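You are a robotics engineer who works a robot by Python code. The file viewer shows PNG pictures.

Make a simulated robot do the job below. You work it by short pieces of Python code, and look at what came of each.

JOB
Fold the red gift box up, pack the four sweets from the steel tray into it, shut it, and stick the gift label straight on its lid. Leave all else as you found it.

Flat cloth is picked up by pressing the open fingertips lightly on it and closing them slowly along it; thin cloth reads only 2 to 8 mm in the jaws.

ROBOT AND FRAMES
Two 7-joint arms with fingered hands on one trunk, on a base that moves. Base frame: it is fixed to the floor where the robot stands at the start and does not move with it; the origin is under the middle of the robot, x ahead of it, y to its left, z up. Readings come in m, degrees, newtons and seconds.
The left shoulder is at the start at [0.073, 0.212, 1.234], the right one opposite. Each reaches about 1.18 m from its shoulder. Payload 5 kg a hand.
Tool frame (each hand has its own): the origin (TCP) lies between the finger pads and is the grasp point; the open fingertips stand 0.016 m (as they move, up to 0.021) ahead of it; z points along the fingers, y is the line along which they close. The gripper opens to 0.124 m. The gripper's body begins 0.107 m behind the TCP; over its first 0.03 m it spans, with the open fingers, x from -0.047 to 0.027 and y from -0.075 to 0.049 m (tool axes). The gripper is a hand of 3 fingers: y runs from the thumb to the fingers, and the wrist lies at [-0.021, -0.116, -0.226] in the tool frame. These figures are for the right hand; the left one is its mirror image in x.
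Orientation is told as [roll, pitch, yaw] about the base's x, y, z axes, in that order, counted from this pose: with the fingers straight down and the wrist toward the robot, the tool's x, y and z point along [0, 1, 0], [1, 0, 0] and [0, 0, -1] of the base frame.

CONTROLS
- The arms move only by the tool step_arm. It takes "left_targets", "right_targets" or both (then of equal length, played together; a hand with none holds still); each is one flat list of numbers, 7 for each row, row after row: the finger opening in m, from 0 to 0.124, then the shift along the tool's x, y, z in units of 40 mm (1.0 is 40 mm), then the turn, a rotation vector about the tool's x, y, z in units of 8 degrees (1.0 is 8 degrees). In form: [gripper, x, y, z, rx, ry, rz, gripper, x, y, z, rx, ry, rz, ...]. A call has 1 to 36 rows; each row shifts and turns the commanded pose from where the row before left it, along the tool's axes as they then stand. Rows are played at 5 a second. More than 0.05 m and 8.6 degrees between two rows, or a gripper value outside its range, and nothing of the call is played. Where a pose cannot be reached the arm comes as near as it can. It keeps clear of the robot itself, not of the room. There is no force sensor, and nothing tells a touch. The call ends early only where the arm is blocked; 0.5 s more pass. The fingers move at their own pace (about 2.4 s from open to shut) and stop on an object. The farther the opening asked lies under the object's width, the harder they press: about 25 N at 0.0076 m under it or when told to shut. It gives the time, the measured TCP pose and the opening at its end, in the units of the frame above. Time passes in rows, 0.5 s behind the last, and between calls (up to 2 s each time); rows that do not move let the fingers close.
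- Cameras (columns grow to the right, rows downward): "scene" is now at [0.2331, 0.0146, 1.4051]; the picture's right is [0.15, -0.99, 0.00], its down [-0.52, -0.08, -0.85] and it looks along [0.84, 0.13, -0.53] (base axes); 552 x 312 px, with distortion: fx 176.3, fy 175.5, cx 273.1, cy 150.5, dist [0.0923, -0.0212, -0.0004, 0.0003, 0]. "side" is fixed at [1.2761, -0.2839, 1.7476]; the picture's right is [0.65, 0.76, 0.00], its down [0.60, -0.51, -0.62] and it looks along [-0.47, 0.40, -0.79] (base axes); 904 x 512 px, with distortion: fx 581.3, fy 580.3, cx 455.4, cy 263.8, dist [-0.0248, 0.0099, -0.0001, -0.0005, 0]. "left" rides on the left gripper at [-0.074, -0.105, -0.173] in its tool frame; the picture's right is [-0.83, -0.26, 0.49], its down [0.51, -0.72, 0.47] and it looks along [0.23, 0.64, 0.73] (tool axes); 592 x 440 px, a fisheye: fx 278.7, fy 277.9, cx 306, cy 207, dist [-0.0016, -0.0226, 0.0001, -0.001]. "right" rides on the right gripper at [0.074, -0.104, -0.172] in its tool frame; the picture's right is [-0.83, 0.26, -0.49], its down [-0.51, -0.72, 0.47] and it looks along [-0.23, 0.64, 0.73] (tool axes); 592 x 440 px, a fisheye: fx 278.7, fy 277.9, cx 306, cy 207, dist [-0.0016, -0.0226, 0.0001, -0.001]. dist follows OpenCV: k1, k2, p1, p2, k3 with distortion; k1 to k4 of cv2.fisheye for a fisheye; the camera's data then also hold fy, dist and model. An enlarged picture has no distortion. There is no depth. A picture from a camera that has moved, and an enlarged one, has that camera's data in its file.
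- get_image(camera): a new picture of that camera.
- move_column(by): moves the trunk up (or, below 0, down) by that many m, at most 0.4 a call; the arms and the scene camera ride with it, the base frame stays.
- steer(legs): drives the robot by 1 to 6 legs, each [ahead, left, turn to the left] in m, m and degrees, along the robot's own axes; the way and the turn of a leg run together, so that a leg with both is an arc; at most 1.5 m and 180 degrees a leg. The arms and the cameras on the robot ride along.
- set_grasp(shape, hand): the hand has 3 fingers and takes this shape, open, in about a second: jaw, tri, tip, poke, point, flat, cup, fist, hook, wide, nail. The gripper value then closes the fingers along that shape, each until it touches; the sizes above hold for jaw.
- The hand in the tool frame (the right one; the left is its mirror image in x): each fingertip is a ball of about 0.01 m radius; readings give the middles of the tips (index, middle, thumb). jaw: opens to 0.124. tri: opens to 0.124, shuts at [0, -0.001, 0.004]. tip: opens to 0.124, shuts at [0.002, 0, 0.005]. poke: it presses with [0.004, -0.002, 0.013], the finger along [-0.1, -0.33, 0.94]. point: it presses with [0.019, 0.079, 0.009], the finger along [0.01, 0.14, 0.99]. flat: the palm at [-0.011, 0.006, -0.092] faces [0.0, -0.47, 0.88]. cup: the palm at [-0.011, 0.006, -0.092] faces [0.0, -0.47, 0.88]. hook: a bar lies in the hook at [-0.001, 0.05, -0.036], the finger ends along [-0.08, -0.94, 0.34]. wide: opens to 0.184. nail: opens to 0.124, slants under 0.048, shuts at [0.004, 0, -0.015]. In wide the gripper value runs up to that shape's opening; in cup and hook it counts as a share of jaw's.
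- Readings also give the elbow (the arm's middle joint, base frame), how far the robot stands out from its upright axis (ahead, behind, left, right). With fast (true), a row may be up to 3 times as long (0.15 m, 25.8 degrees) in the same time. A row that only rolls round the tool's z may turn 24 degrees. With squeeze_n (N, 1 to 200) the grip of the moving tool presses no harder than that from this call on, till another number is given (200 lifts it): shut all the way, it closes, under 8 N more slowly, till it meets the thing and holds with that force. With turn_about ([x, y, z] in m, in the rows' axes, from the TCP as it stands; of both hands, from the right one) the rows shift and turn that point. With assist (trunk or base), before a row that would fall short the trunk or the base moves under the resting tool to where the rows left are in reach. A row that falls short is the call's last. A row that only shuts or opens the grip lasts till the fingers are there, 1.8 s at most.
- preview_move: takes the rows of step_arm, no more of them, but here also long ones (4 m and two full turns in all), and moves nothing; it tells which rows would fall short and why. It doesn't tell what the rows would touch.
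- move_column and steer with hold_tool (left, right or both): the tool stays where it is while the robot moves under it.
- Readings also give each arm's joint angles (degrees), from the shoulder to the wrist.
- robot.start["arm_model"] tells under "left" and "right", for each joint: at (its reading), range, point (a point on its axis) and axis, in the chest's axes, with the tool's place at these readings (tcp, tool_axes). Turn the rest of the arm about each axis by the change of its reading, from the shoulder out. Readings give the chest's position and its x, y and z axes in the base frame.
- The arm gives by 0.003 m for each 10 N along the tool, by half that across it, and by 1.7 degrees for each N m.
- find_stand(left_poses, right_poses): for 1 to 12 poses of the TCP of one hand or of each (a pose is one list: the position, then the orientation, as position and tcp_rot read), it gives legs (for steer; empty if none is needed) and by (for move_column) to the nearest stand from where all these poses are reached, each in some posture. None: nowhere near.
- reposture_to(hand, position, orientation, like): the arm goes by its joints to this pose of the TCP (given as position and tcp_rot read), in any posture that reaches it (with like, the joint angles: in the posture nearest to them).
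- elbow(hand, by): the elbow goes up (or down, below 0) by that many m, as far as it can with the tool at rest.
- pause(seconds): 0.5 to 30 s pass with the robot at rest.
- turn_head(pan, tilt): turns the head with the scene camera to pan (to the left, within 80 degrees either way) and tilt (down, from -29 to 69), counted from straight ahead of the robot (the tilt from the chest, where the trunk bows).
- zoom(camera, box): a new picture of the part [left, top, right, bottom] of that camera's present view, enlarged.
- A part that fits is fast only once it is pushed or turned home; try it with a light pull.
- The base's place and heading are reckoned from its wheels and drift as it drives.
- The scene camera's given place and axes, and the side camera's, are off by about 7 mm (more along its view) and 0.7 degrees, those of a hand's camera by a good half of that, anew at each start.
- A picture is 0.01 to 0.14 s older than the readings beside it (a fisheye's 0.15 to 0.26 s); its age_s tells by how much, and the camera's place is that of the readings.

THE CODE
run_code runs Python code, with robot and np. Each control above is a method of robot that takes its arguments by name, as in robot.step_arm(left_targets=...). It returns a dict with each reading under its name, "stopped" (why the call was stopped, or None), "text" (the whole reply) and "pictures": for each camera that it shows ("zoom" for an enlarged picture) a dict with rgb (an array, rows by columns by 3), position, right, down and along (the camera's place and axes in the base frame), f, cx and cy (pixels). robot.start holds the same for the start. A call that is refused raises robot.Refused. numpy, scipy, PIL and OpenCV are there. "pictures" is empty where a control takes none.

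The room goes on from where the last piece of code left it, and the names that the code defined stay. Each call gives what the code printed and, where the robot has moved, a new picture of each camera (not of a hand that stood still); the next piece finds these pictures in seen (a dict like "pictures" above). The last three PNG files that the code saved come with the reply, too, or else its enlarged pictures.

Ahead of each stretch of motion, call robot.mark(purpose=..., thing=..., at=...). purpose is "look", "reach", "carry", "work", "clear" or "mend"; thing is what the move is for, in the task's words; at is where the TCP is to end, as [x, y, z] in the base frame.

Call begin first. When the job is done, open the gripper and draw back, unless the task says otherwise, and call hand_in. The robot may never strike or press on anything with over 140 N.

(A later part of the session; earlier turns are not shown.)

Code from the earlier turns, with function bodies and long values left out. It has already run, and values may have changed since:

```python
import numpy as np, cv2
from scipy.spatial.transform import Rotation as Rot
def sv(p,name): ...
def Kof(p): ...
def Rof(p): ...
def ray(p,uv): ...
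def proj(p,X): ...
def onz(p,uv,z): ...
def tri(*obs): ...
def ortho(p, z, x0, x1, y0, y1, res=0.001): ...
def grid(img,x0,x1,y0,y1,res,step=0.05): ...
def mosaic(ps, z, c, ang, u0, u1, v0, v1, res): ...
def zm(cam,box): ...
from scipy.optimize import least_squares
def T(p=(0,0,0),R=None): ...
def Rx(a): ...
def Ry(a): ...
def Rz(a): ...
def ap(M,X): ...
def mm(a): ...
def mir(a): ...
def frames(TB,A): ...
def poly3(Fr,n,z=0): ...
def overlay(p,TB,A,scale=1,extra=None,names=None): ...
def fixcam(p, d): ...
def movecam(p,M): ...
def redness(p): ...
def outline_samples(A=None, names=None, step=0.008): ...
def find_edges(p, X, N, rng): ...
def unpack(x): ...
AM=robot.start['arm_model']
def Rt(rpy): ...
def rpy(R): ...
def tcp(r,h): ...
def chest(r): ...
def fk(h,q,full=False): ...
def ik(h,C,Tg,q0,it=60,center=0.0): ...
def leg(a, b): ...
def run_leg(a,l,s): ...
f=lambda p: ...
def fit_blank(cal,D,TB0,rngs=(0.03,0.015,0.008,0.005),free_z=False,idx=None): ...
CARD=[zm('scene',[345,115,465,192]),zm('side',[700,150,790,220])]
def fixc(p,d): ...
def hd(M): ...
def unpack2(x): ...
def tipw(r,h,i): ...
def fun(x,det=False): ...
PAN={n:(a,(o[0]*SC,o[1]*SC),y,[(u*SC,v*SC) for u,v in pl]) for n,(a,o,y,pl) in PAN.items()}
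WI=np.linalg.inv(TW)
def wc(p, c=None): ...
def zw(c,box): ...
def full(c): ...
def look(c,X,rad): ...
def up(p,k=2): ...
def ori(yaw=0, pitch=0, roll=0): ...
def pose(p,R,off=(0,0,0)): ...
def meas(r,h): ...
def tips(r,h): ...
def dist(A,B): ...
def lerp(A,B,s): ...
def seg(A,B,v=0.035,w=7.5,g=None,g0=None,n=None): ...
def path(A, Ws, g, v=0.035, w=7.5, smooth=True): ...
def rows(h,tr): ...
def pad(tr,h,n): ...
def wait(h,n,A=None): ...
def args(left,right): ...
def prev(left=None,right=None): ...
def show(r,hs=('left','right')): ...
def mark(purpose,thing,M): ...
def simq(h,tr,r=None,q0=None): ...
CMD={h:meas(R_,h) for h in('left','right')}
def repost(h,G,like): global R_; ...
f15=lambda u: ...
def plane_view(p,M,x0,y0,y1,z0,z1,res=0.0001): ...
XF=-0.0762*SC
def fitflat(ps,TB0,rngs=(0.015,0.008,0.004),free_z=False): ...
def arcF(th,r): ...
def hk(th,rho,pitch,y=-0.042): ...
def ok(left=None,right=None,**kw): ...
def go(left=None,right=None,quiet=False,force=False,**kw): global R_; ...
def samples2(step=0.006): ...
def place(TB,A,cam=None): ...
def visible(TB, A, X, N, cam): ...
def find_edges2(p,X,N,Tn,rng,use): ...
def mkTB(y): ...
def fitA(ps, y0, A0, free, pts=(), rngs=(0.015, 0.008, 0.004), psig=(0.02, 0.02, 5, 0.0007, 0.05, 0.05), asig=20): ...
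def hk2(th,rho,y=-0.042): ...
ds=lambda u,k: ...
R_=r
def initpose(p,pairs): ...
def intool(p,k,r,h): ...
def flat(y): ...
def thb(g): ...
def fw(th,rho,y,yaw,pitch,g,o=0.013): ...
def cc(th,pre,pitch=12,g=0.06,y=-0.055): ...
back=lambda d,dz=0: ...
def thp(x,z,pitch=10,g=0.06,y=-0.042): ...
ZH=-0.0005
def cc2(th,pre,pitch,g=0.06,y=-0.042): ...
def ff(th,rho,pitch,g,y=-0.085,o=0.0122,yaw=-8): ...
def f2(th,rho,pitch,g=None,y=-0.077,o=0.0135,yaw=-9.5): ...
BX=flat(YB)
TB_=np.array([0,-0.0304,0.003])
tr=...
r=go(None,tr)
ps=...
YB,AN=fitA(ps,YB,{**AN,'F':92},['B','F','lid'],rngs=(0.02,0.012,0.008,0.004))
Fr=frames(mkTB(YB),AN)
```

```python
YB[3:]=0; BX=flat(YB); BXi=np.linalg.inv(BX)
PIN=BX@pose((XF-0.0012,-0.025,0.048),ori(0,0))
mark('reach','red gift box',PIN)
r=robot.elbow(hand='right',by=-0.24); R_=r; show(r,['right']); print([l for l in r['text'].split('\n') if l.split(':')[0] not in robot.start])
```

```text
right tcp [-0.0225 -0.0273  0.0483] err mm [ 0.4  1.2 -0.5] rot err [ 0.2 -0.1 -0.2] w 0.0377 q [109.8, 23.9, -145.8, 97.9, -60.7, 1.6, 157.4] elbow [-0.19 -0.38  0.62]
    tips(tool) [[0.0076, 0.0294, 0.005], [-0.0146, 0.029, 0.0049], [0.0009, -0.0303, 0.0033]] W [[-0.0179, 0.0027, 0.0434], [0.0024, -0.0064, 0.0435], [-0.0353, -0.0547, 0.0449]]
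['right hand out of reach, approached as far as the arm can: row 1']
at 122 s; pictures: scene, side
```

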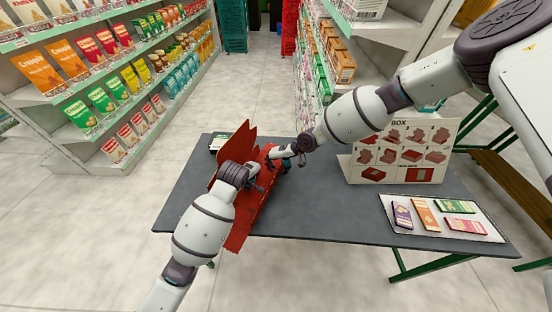

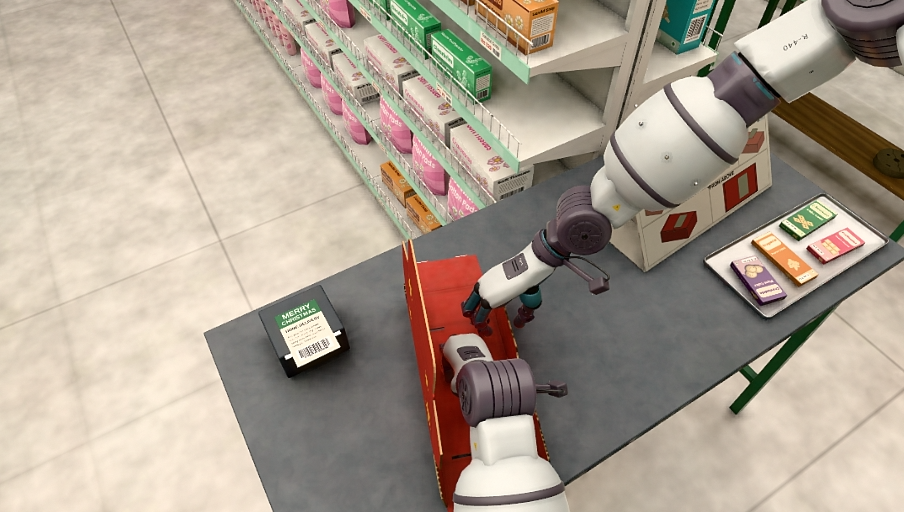

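```python
PL=pose((XF-0.0012,-0.025,0.048),ori(0,0))
t=seg(CMD['right'],PIN,n=3); print(ok(None,t))
t2=t+[(flat(YB[:3]+(np.array([-0.12,0.0,-45])-YB[:3])*s_)@PL,None) for s_ in np.linspace(0,1,17)[1:]]; print(ok(None,t2))
C=WI@chest(R_); q0=np.array(R_['right_joint angles'])
for G0,G1 in ((BX@pose((-0.1,-0.09,0.13),ori(0,0)),BX@pose((-0.1,-0.08,0.13),ori(0,0))),):
    qa,e=ik('right',C,G0,q0,it=30); q1,e=ik('right',C,G1,[65,50,-75,100,90,-45,-20],it=60,center=0.05); print(qa,q1,e)
    for s_ in np.linspace(0,1,9):
        E,pts,_=fk('right',qa+(q1-qa)*s_,True); E=BXi@C@E; print(np.round(E[:3,3],3),np.round(ap(E,[0.074,-0.104,-0.172]),3))
```

```text
PREVIEW ['right hand would fall short: row 2, 3 (row 2: joint 3, 7 at its end (1 is at the shoulder); short by 0.02 m and 1.0 degrees; another posture of the arm reaches the last pose; with assist the robot looks for a place from which the rows are in reach)', 'right fingertips at the last pose, as now bent (base frame): [[0.959, 0.085, 0.866], [0.94, 0.098, 0.866], [0.986, 0.14, 0.867]]']
False
PREVIEW ['right hand would fall short: row 2, 3, 4, 5, 6, 7, 8, 9, 10, 11, 12, 13, 14, 15, 16, 17, 18, 19 (row 2: joint 3, 7 at its end (1 is at the shoulder); short by 0.02 m and 1.0 degrees; the last pose is in reach with the trunk moved by -0.1 m; with assist the robot looks for a place from which the rows are in reach)', 'right fingertips at the last pose, as now bent (base frame): [[1.055, 0.067, 0.866], [1.073, 0.08, 0.866], [1.095, 0.022, 0.867]]']
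False
[ 116.9187   30.499  -143.1647  103.4729  -60.2101    8.8083  156.1143] [ 69.2607  45.1471 -76.735  104.8739  75.2664 -51.2635 -10.6519] 3.4231306514774504e-16
[-0.1  -0.09  0.13] [-0.204 -0.016  0.302]
[-0.029 -0.07   0.151] [-0.171  0.002  0.295]
[ 0.018 -0.076  0.176] [-0.14   0.012  0.291]
[ 0.039 -0.098  0.191] [-0.116  0.012  0.288]
[ 0.035 -0.125  0.191] [-0.105  0.007  0.286]
[ 0.011 -0.141  0.175] [-0.108  0.     0.284]
[-0.024 -0.138  0.153] [-0.128 -0.003  0.284]
[-0.063 -0.116  0.135] [-0.16  -0.004  0.29 ]
[-0.1  -0.08  0.13] [-0.204 -0.006  0.302]
at 122 s; pictures: scene, side
```

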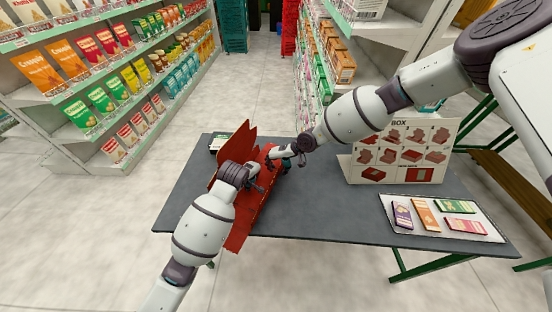

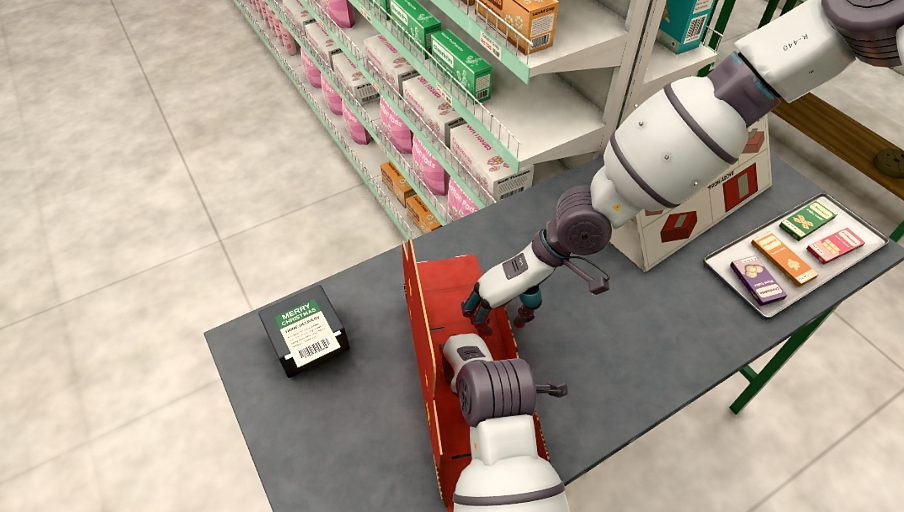

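```python
ps_=look('side',(-0.05,0.07,0.05),0.38); pc_=look('scene',(-0.05,0.07,0.03),0.42)
sv(overlay(ps_,mkTB(YB),AN,1),'z1.png'); sv(overlay(pc_,mkTB(YB),AN,1),'z2.png'); sv(up(full('side'),1.5),'z3.png')
show(R_); print(R_['text'])
```

```text
left tcp [-0.0769  0.0957  0.018 ] err mm [3.2 2.4 7.5] rot err [-0.2 -0.4  0.3] w 0.041 q [14.1, 13.4, -22.2, 114.7, 4.4, -77.9, 6.3] elbow [-0.57  0.31  0.09]
    tips(tool) [[-0.008, 0.0299, 0.0057], [0.0147, 0.0282, 0.0049], [0.0002, -0.031, 0.0028]] W [[-0.0504, 0.0798, 0.0118], [-0.0454, 0.1018, 0.0153], [-0.1063, 0.1054, 0.0147]]
right tcp [-0.0225 -0.0273  0.0483] err mm [ 0.4  1.2 -0.5] rot err [ 0.2 -0.1 -0.2] w 0.0377 q [109.8, 23.9, -145.8, 97.9, -60.7, 1.6, 157.4] elbow [-0.19 -0.38  0.62]
    tips(tool) [[0.0076, 0.0294, 0.005], [-0.0146, 0.029, 0.0049], [0.0009, -0.0303, 0.0033]] W [[-0.0179, 0.0027, 0.0434], [0.0024, -0.0064, 0.0435], [-0.0353, -0.0547, 0.0449]]
time: 122.1
left_position: [0.9525, 0.0111, 0.8407]
left_tcp_rot: [6.9, -0.9, 152.7]
left_width: 0.041
left_shape: jaw
left_fingertips: [[-0.008, 0.0299, 0.0057], [0.0147, 0.0282, 0.0049], [0.0002, -0.031, 0.0028]]
left_joint angles: [14.1, 13.4, -22.2, 114.7, 4.4, -77.9, 6.3]
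left_elbow: [1.3978, -0.2813, 0.9129]
right_position: [0.9203, 0.1416, 0.871]
right_tcp_rot: [0.0, -0.2, -123.3]
right_width: 0.0377
right_shape: jaw
right_fingertips: [[0.0076, 0.0294, 0.005], [-0.0146, 0.029, 0.0049], [0.0009, -0.0303, 0.0033]]
right_joint angles: [109.8, 23.9, -145.8, 97.9, -60.7, 1.6, 157.4]
right_elbow: [1.1503, 0.4613, 1.4393]
right hand out of reach, approached as far as the arm can: row 1
trunk travel left (down, up): [-0.558, 0.006]
robot x, y, heading: [1.5373, 0.0092, 170.9]
stands out: [0.686, 0.26, 0.389, 0.479]
chest position: [1.5489, 0.0069, 1.3774]
chest axes: [[-0.9781, 0.1559, -0.1377], [-0.1574, -0.9875, 0.0], [-0.136, 0.0217, 0.9905]]
head pan, tilt: [0.0, 44.9]
at 122 s; pictures: z1.png, z2.png, z3.png
```

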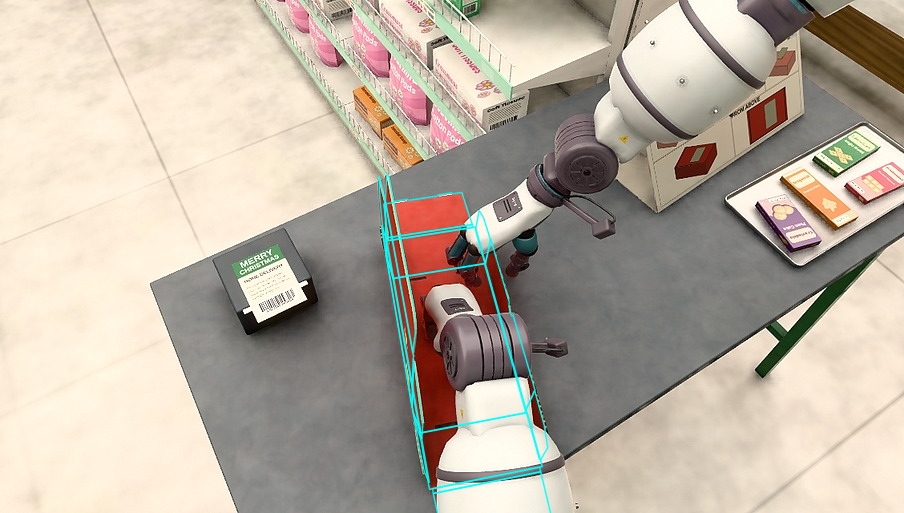

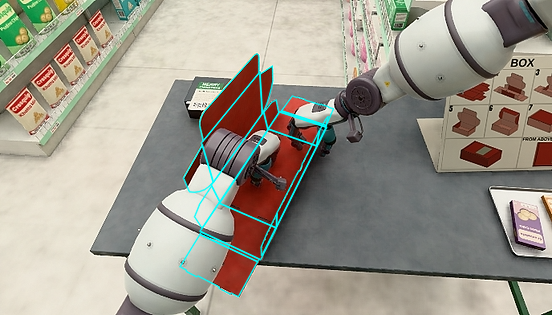

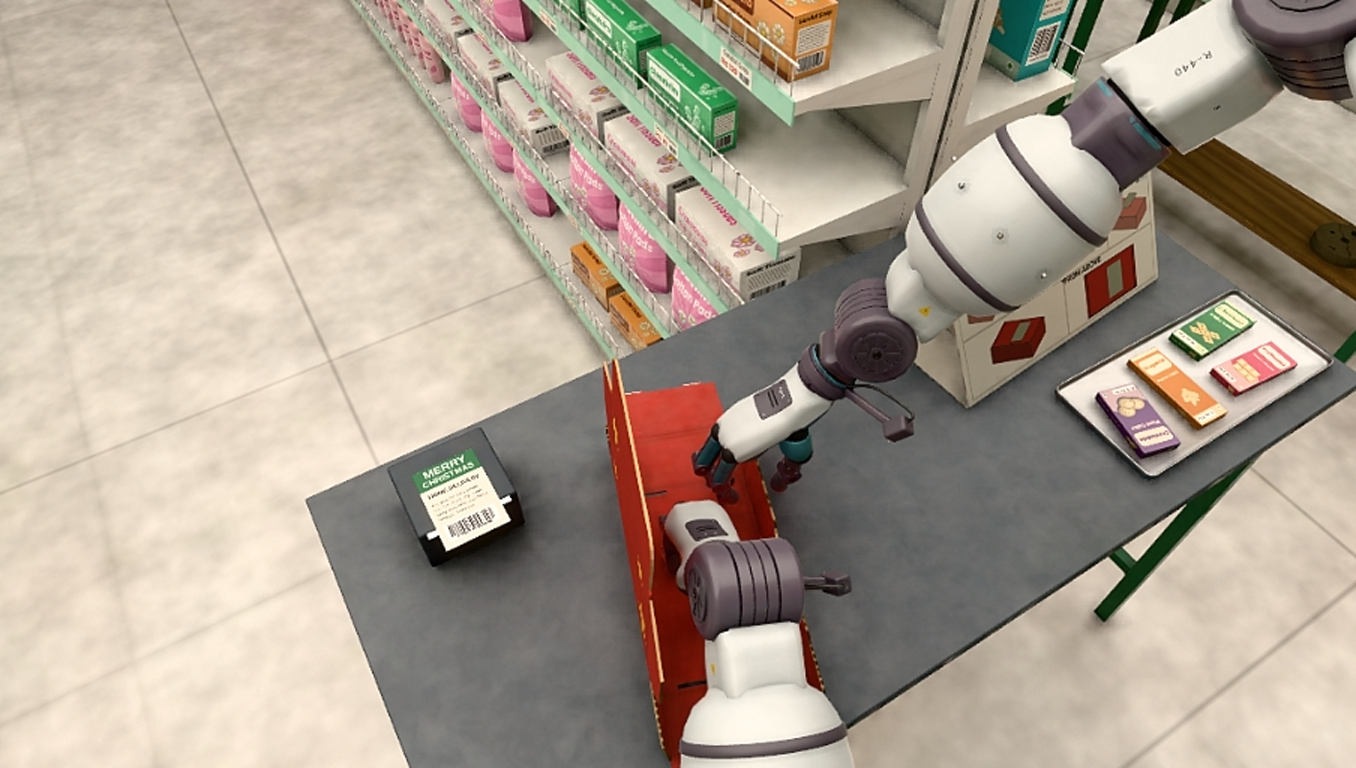

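```python
print(type(CARD), len(CARD))
for i,c in enumerate(CARD): print(i,c['cam'],c['rgb'].shape)
print(AM['right']['range'],AM['left']['range'])
import inspect
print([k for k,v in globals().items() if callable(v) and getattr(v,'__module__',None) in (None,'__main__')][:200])
sv(CARD[0],'z1.png'); sv(CARD[1],'z2.png')
if len(CARD)>2: sv(CARD[2],'z3.png')
```

```text
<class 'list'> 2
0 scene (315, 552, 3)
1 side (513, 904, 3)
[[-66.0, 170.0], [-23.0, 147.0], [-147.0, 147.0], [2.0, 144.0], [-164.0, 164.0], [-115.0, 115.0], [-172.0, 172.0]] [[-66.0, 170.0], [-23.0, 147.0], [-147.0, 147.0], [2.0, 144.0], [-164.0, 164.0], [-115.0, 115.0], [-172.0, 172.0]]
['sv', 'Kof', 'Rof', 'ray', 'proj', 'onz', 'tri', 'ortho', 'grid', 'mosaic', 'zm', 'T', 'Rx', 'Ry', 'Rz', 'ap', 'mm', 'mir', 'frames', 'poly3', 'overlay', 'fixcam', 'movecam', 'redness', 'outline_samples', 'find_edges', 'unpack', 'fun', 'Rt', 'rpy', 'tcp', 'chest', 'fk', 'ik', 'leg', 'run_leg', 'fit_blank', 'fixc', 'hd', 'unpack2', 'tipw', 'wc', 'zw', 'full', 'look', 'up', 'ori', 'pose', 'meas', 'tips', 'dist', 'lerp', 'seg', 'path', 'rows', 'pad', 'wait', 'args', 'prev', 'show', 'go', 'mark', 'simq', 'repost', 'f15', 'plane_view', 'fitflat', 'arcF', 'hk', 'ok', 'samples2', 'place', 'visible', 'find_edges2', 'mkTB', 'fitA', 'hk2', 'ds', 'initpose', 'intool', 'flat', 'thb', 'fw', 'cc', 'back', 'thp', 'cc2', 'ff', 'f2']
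at 122 s; pictures: z1.png, z2.png
```

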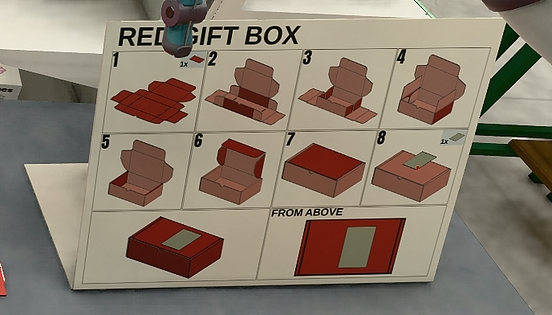

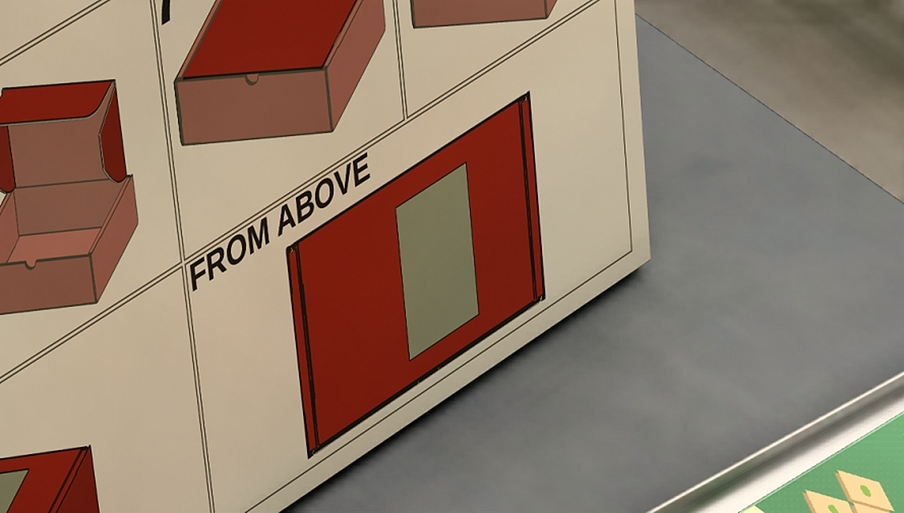

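```python
C=WI@chest(R_); q0=np.array(R_['right_joint angles'])
print('local cmd',np.round(BXi@CMD['right'],3))
for dz,dx in ((0.06,0),(0.1,0),(0.1,-0.08),(0.15,-0.1)):
    G=BX@T((dx,0,dz))@BXi@CMD['right']; G1=BX@T((0,0,0.055))@BXi@CMD['right']
    prev(right=path(CMD['right'],[G1,G],None))
q1=q0.copy(); q1[4]+=180; q1[5]*=-1; q1[6]-=180
for s in np.linspace(0,1,7): print(np.round((BXi@C@fk('right',q0+(q1-q0)*s))[:3,3],4))
print(np.round(BXi@PIN,3) if PIN.shape==(4,4) else PIN)
```

```text
local cmd [[ 0.001  1.     0.    -0.077]
 [ 1.    -0.001  0.    -0.08 ]
 [ 0.     0.    -1.     0.049]
 [ 0.     0.     0.     1.   ]]
preview 2 every row is in reach
right fingertips at the last pose, as now bent (base frame): [[0.913, 0.114, 0.927], [0.893, 0.127, 0.927], [0.939, 0.168, 0.927]]
preview 3 every row is in reach
right fingertips at the last pose, as now bent (base frame): [[0.913, 0.114, 0.967], [0.893, 0.127, 0.967], [0.939, 0.168, 0.967]]
preview 5 every row is in reach
right fingertips at the last pose, as now bent (base frame): [[0.956, 0.181, 0.966], [0.937, 0.194, 0.966], [0.983, 0.235, 0.967]]
preview 6 every row is in reach
right fingertips at the last pose, as now bent (base frame): [[0.967, 0.198, 1.016], [0.948, 0.211, 1.016], [0.994, 0.252, 1.017]]
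[-0.076  -0.0797  0.0474]
[-0.0728 -0.0788  0.0492]
[-0.0705 -0.0802  0.0503]
[-0.0701 -0.0825  0.0503]
[-0.0717 -0.0839  0.0493]
[-0.0742 -0.083   0.048 ]
[-0.076  -0.0797  0.0473]
[[-0.     1.     0.    -0.078]
 [ 1.    -0.     0.    -0.025]
 [ 0.     0.    -1.     0.048]
 [ 0.     0.     0.     1.   ]]
at 122 s; pictures: scene, side
```

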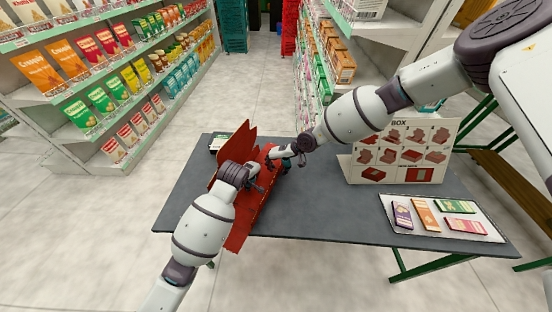

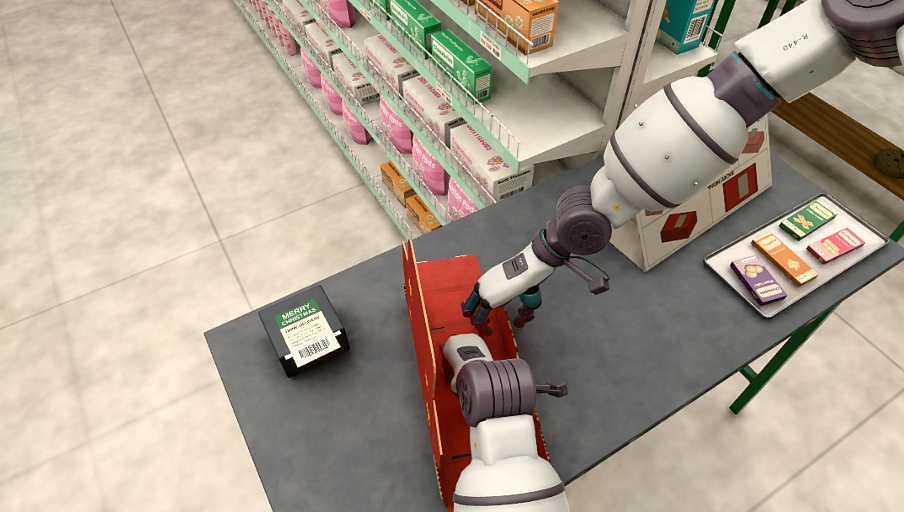

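```python
G0=BX@pose((-0.078,-0.08,0.105),ori(0,0)); G1=BX@pose((-0.078,-0.025,0.105),ori(0,0))
qa,e=ik('right',C,G0,q0); print(qa,e)
qb,e=ik('right',C,G1,[69,45,-77,105,75,-51,-11]); print(qb,e)
qf=qa.copy(); qf[4]+=180; qf[5]*=-1; qf[6]-=180
def swing(h,qa,qb,F=BXi):
    for s in np.linspace(0,1,7):
        E,pts,_=fk(h,qa+(qb-qa)*s,True); print(np.round((F@C@E)[:3,3],3),'elbow',np.round(ap(C,pts[3]),2),'wrist',np.round(ap(C,pts[5]),2))
swing('right',qa,qb); print(); swing('right',qf,qb)
# self-motion from the flipped wrist
q=qf.copy()
for j3 in range(-140,-30,10):
    q[2]=j3
    for k in range(30):
        E,pts,axs=fk('right',q,True); Tg=np.linalg.inv(C)@G1
        e=np.r_[Tg[:3,3]-E[:3,3],0.3*Rot.from_matrix(Tg[:3,:3]@E[:3,:3].T).as_rotvec()]
        J=np.r_[np.cross(axs,E[:3,3]-pts).T,0.3*axs.T]; J[:,2]=0
        q+=np.degrees(J.T@np.linalg.solve(J@J.T+1e-4*np.eye(6),e))
    print(np.round(q),np.round(ap(C,pts[3]),2),round(np.linalg.norm(e),4))
```

```text
[ 115.499    25.7475 -145.1942  101.7823  -58.9176    4.8832  157.2842] 8.475040598101566e-05
[ 67.0244  42.9848 -78.9362 109.095   66.8023 -50.3719  -2.0774] 1.9511429794797984e-05
[-0.078 -0.08   0.105] elbow [-0.21 -0.4   0.66] wrist [-0.05 -0.14  0.33]
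[ 0.006 -0.043  0.127] elbow [-0.21 -0.41  0.6 ] wrist [-0.07 -0.11  0.31]
[ 0.051 -0.047  0.15 ] elbow [-0.21 -0.43  0.54] wrist [-0.09 -0.08  0.31]
[ 0.055 -0.068  0.153] elbow [-0.23 -0.45  0.49] wrist [-0.1  -0.07  0.31]
[ 0.024 -0.079  0.136] elbow [-0.25 -0.47  0.44] wrist [-0.1  -0.07  0.32]
[-0.024 -0.064  0.114] elbow [-0.28 -0.49  0.4 ] wrist [-0.1  -0.09  0.32]
[-0.078 -0.025  0.105] elbow [-0.31 -0.51  0.37] wrist [-0.1  -0.12  0.33]

[-0.078 -0.08   0.105] elbow [-0.21 -0.4   0.66] wrist [-0.05 -0.14  0.33]
[-0.051 -0.013  0.092] elbow [-0.21 -0.41  0.6 ] wrist [-0.07 -0.11  0.31]
[-0.034  0.029  0.092] elbow [-0.21 -0.43  0.54] wrist [-0.09 -0.08  0.31]
[-0.027  0.047  0.096] elbow [-0.23 -0.45  0.49] wrist [-0.1  -0.07  0.31]
[-0.03   0.041  0.101] elbow [-0.25 -0.47  0.44] wrist [-0.1  -0.07  0.32]
[-0.046  0.016  0.104] elbow [-0.28 -0.49  0.4 ] wrist [-0.1  -0.09  0.32]
[-0.078 -0.025  0.105] elbow [-0.31 -0.51  0.37] wrist [-0.1  -0.12  0.33]
[ 113.   29. -140.  109.   62.  -10.   34.] [-0.22 -0.42  0.64] 0.0
[ 106.   35. -130.  109.   71.  -18.   20.] [-0.23 -0.46  0.59] 0.0
[  99.   39. -120.  109.   72.  -26.   13.] [-0.24 -0.48  0.54] 0.0
[  91.   42. -110.  109.   71.  -32.    8.] [-0.26 -0.5   0.5 ] 0.0
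[  84.   43. -100.  109.   70.  -38.    5.] [-0.28 -0.51  0.45] 0.0
[ 76.  44. -90. 109.  69. -44.   1.] [-0.29 -0.51  0.41] 0.0
[ 68.  43. -80. 109.  67. -50.  -2.] [-0.31 -0.51  0.37] 0.0
[ 60.  42. -70. 109.  65. -56.  -5.] [-0.33 -0.5   0.33] 0.0
[ 52.  39. -60. 109.  62. -62.  -9.] [-0.35 -0.49  0.28] 0.0
[ 45.  35. -50. 109.  59. -68. -13.] [-0.37 -0.46  0.24] 0.0
[ 38.  29. -40. 109.  55. -76. -18.] [-0.4  -0.42  0.2 ] 0.0
at 122 s; pictures: none, as the robot has not moved
```

```python
pl=full('left'); pr=full('right')
sv(up(pl,2),'z1.png'); sv(up(pr,2),'z2.png')
p=look('side',CMD['right'][:3,3]+[0,0,0.08],0.13); sv(p,'z3.png')
```

```text
at 122 s; pictures: z1.png, z2.png, z3.png
```

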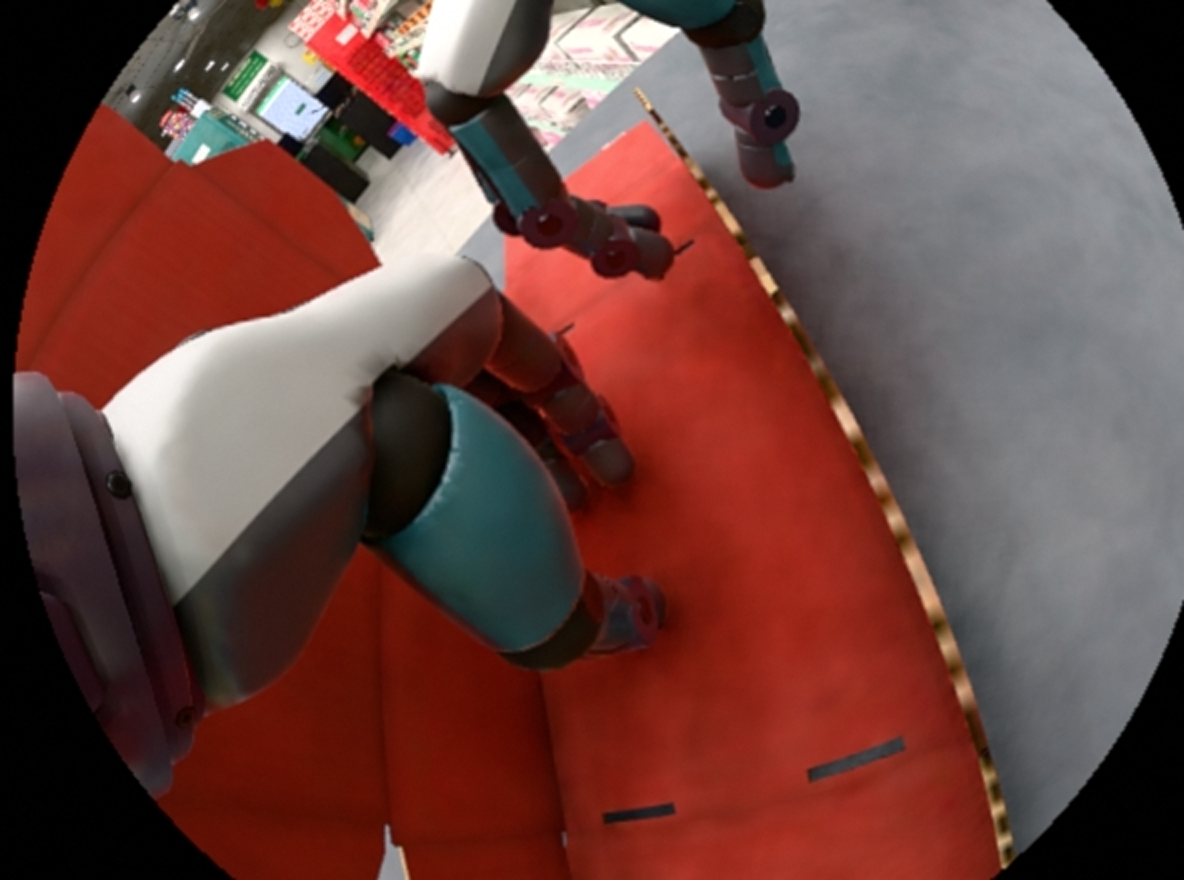

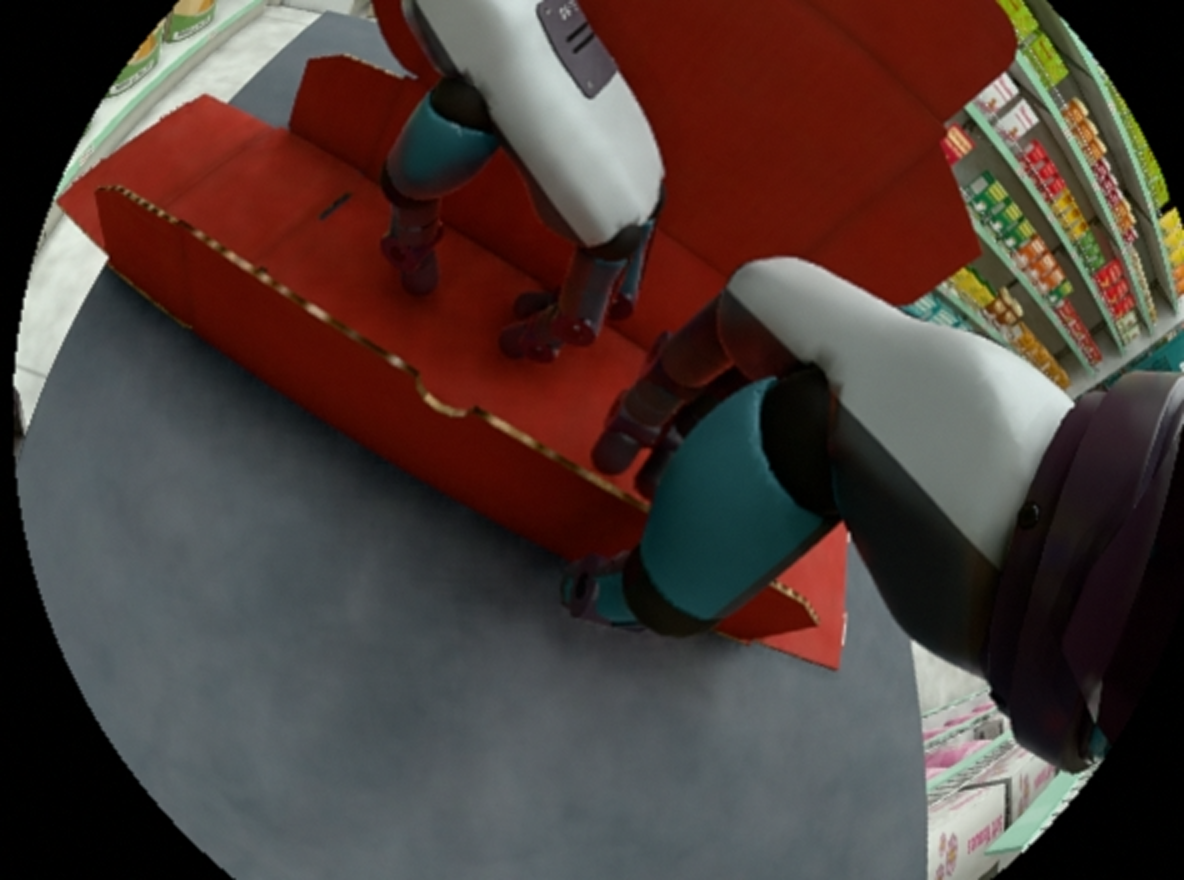

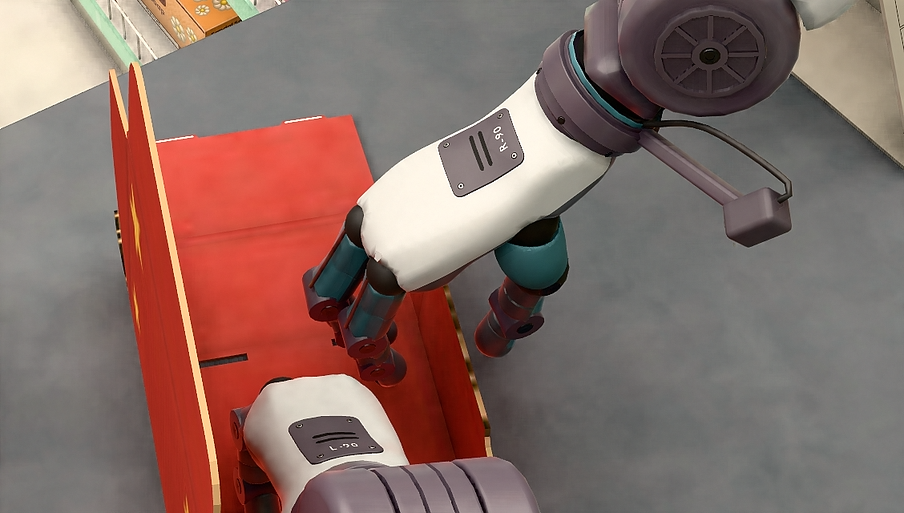

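```python
def pview(p,F,ur,vr,res=0.0005,step=0.02):
    # F: frame whose x,y span the plane; picture right = x, down = y
    us=np.arange(ur[0],ur[1],res); vs=np.arange(vr[0],vr[1],res); U,V=np.meshgrid(us,vs)
    uv=proj(p,ap(F,np.c_[U.ravel(),V.ravel(),np.zeros(U.size)])).astype(np.float32).reshape(U.shape+(2,))
    im=cv2.remap(p['rgb'].astype(np.uint8),uv[...,0],uv[...,1],cv2.INTER_CUBIC)
    im=(255*(im/255.)**0.7).astype(np.uint8)
    for u in np.arange(np.ceil(ur[0]/step)*step,ur[1],step):
        x=int(round((u-ur[0])/res)); im[::3,min(x,im.shape[1]-1)]=(255,255,0); cv2.putText(im,'%d'%round(u*1000),(x+2,12),0,0.4,(255,255,255),1)
    for v in np.arange(np.ceil(vr[0]/step)*step,vr[1],step):
        y=int(round((v-vr[0])/res)); im[min(y,im.shape[0]-1),::3]=(255,255,0); cv2.putText(im,'%d'%round(v*1000),(2,y-2),0,0.4,(255,255,255),1)
    return im
YZ=np.array([[0,0,1],[1,0,0],[0,1,0.]])
Mr=meas(R_,'right'); Ml=meas(R_,'left')
pz=look('left',ap(Mr,(0,0,-0.05)),0.12)
sv(pview(pz,Mr@T((0.012,0,0),YZ),(-0.1,0.1),(-0.16,0.03),0.00025),'z1.png')
pz2=look('right',ap(Ml,(0,0,-0.05)),0.12)
sv(pview(pz2,Ml@T((-0.012,0,0),YZ),(-0.1,0.1),(-0.16,0.03),0.00025),'z2.png')
print(ap(np.linalg.inv(Mr),pz['position']),ap(np.linalg.inv(Ml),pz2['position']))
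```

```text
[ 0.1926 -0.01   -0.1295] [-0.1771  0.0074 -0.2314]
at 122 s; pictures: z1.png, z2.png
```

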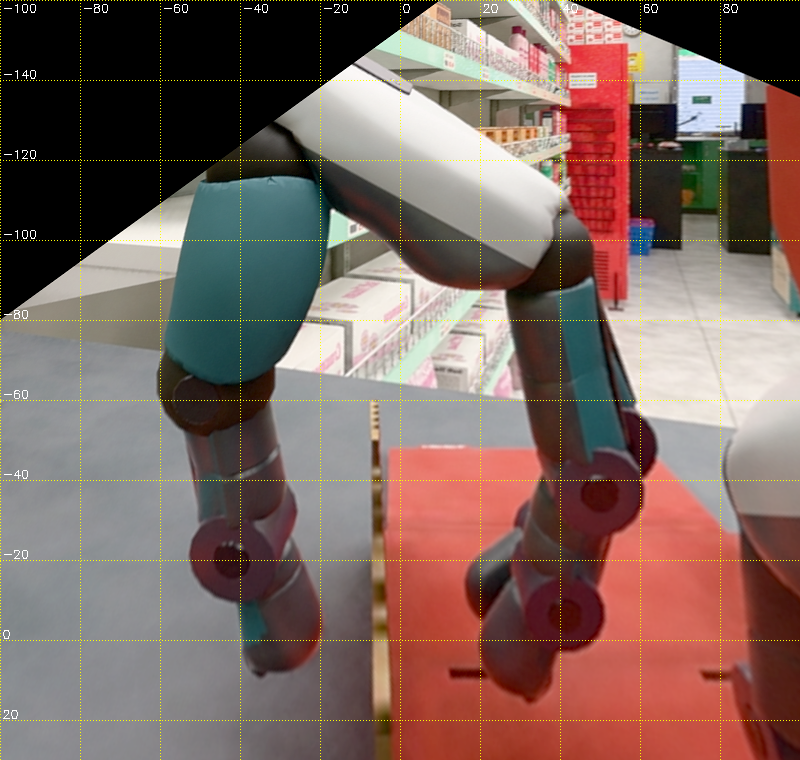

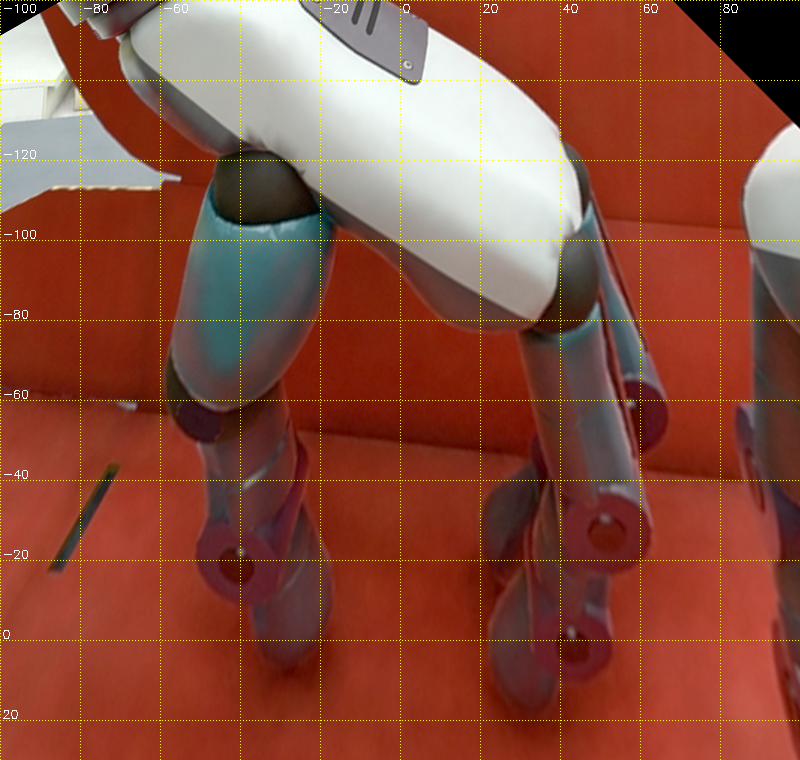

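```python
src='''
from scipy.optimize import fsolve
def chain(base,L,tip,k,sg):
    # planar finger: angles from +z toward +y; joints curl by sg
    def pts(x):
        a=[x[0],x[0]-sg*x[1],x[0]-sg*x[1]*(1+k)]; P=[np.array(base,float)]
        for l,t in zip(L,a): P.append(P[-1]+l*np.array([np.sin(t),np.cos(t)]))
        return P
    x=least_squares(lambda x:pts(x)[-1]-tip,[0.3*sg,0.5],bounds=([-2,0],[2,2])).x; return pts(x)
_HM={}
def handmodel(h,shape,g):
    key=(h,shape,round(g,3))
    if key in _HM: return _HM[key]
    S=[]
    def cap(n,a,b,r,r2=None,step=6):
        a=np.array(a,float); b=np.array(b,float); m=max(2,int(np.linalg.norm(b-a)/step)+1)
        for s in np.linspace(0,1,m): S.append((n,*(a+(b-a)*s),r+((r2 or r)-r)*s))
    G=g*1000
    def finger(n,x0,x1,P,r=10):
        xs=np.linspace(x0,x1,4)
        for i in range(3): cap(n+('tip' if i==2 else ''),(xs[i],*P[i]),(xs[i+1],*P[i+1]),r+(1 if i<2 else 0),r)
    if shape=='point':
        finger('index',14,19,chain((37,-97),(55.5,31,21),(77.6,-1),0.66,1))
        finger('middle',-14,-16,[(37,-100),(41,-42),(12,-30),(-4,-44)])
        P=[(-35,-118),(-38,-61),(-15,-28),(8,-24)]
    else:
        finger('index',14,8.5,chain((37,-97),(55.5,31,21),(G/2+9.5,4.7),0.66,1))
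        finger('middle',-14,-16,chain((37,-100),(58,32,22),(G/2+9.8,5),0.66,1))
        P=chain((-35,-118),(57,40.5,27.5),(-G/2-10.5,3),1.0,-1)
    cap('thumb',(10,*P[0]),(7,*P[1]),18,15); cap('thumb',(7,*P[1]),(3,*P[2]),11.5); cap('thumbtip',(3,*P[2]),(0,*P[3]),11)
    for x in (-22,-5,12): cap('palm',(x,25,-105),(x,-55,-150),17,24,10)
    cap('wrist',(-18,-65,-155),(-21,-116,-226),42,55,15)
    cap('cam',(20,-90,-170),(74,-104,-172),8); S.append(('cam',80,-110,-180,22))
    N=np.array([s[0] for s in S]); X=np.array([s[1:] for s in S],float)/1000
    if h=='left': X[:,0]*=-1
    _HM[key]=(N,X[:,:3],X[:,3]); return _HM[key]
def pdist(F,n,X):
    Y=ap(np.linalg.inv(F),X); q=mm(PAN[n][3]); a=q; b=np.roll(q,-1,0); d=b-a
    w=Y[:,None,:2]-a[None]; t=np.clip((w*d).sum(2)/(d*d).sum(1),0,1); e=np.linalg.norm(w-t[...,None]*d,axis=2).min(1)
    ins=(((a[:,1]>Y[:,1:2])!=(b[:,1]>Y[:,1:2]))&(Y[:,0:1]<a[:,0]+(Y[:,1:2]-a[:,1])*d[:,0]/np.where(d[:,1]==0,1e-12,d[:,1]))).sum(1)%2==1
    return np.hypot(np.where(ins,0,e),np.maximum(abs(Y[:,2]+0.0012)-0.0012,0))
def clr(h,M,shape,g,TB,A,other=None,lim=0.012):
    N,X,r=handmodel(h,shape,g); X=ap(M,X); Fr=frames(TB,A); out={}
    def add(n,d):
        for part in np.unique(N[d<lim]): out[n+'/'+part]=round(float(d[N==part].min())*1000)
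    for n in PAN: add(n,pdist(Fr[n],n,X)-r)
    ex=np.maximum(-0.294+0.05*X[:,1]-X[:,0],0); ez=np.maximum(np.maximum(X[:,2]+0.002,-0.035-X[:,2]),0); add('table',np.hypot(ex,ez)-r)
    if other is not None:
        oh,oM,osh,og=other; N2,X2,r2=handmodel(oh,osh,og); X2=ap(oM,X2); add('hand',(np.linalg.norm(X[:,None]-X2[None],axis=2)-r2[None]).min(1)-r-0.015)
    return out
def clrs(h,tr,shape,g,TB,A,other=None,lim=0.012):
    for i,(M,gg) in enumerate(tr):
        g=g if gg is None else gg; o=clr(h,M,shape,g,TB,A[i] if isinstance(A,list) else A,other,lim)
        if o: print('  row',i,o)
def drawhand(im,p,h,M,shape,g,k=1):
    N,X,r=handmodel(h,shape,g); X=ap(M,X); u=(proj(p,X)+0.5)*k-0.5
    for x,uu,rr in zip(X[::2],u[::2],r[::2]):
        if (x-p['position'])@p['along']>0.02: cv2.circle(im,(int(uu[0]),int(uu[1])),int(k*rr*p['f']/((x-p['position'])@p['along'])),(0,255,0),1,cv2.LINE_AA)
    return im
def pview(p,F,ur,vr,res=0.0005,step=0.02):
    us=np.arange(ur[0],ur[1],res); vs=np.arange(vr[0],vr[1],res); U,V=np.meshgrid(us,vs)
    uv=proj(p,ap(F,np.c_[U.ravel(),V.ravel(),np.zeros(U.size)])).astype(np.float32).reshape(U.shape+(2,))
    im=cv2.remap(p['rgb'].astype(np.uint8),uv[...,0],uv[...,1],cv2.INTER_CUBIC)
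    im=(255*(im/255.)**0.7).astype(np.uint8)
    for u in np.arange(np.ceil(ur[0]/step)*step,ur[1],step):
        x=int(round((u-ur[0])/res)); im[::3,min(x,im.shape[1]-1)]=(255,255,0); cv2.putText(im,'%d'%round(u*1000),(x+2,12),0,0.4,(255,255,255),1)
    for v in np.arange(np.ceil(vr[0]/step)*step,vr[1],step):
        y=int(round((v-vr[0])/res)); im[min(y,im.shape[0]-1),::3]=(255,255,0); cv2.putText(im,'%d'%round(v*1000),(2,y-2),0,0.4,(255,255,255),1)
    return im
'''
open('lib6.py','w').write(src); exec(src)
print(np.round(chain((37,-97),(55.5,31,21),(29.5,4.7),0.66,1)),np.round(chain((37,-97),(55.5,31,21),(71.5,4.7),0.66,1)),np.round(chain((37,-97),(55.5,31,21),(77.6,-1),0.66,1)),np.round(chain((-35,-118),(57,40.5,27.5),(-30.5,3),1.0,-1)))
sv(drawhand(up(p,1),p,'right',Mr,'jaw',0.038),'z1.png')
E,pts,axs=fk('left',R_['left_joint angles'],True); print('j7 axis in tool',E[:3,:3].T@axs[6],'shoulder',ap(C,pts[1]),'wrist',ap(np.linalg.inv(E),pts[5]))
YB,AN=fitA([pl,pr,ps_],YB,AN,['F','B','lid','tuck'],rngs=(0.006,0.004))
sv(overlay(pr,mkTB(YB),AN,2),'z2.png')
```

```text
[[ 37. -97.]
 [ 49. -43.]
 [ 41. -13.]
 [ 30.   5.]] [[ 37. -97.]
 [ 57. -45.]
 [ 66. -16.]
 [ 71.   5.]] [[ 37. -97.]
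 [ 69. -52.]
 [ 77. -22.]
 [ 78.  -1.]] [[ -35. -118.]
 [ -47.  -62.]
 [ -42.  -22.]
 [ -30.    3.]]
j7 axis in tool [-0.     -0.6018 -0.7986] shoulder [-0.6486  0.2084  0.5519] wrist [ 0.0213 -0.1157 -0.2256]
pose [-0.0676  0.0746 67.022  -0.0006  0.0033 -0.0167] n [114, 185, 194] med 0.63 {'F': (86.0, 0.3), 'B': (83.5, 0.3), 'lid': (10.0, 0.6), 'tuck': (-0.5, 2.3)}
at 122 s; pictures: z1.png, z2.png
```

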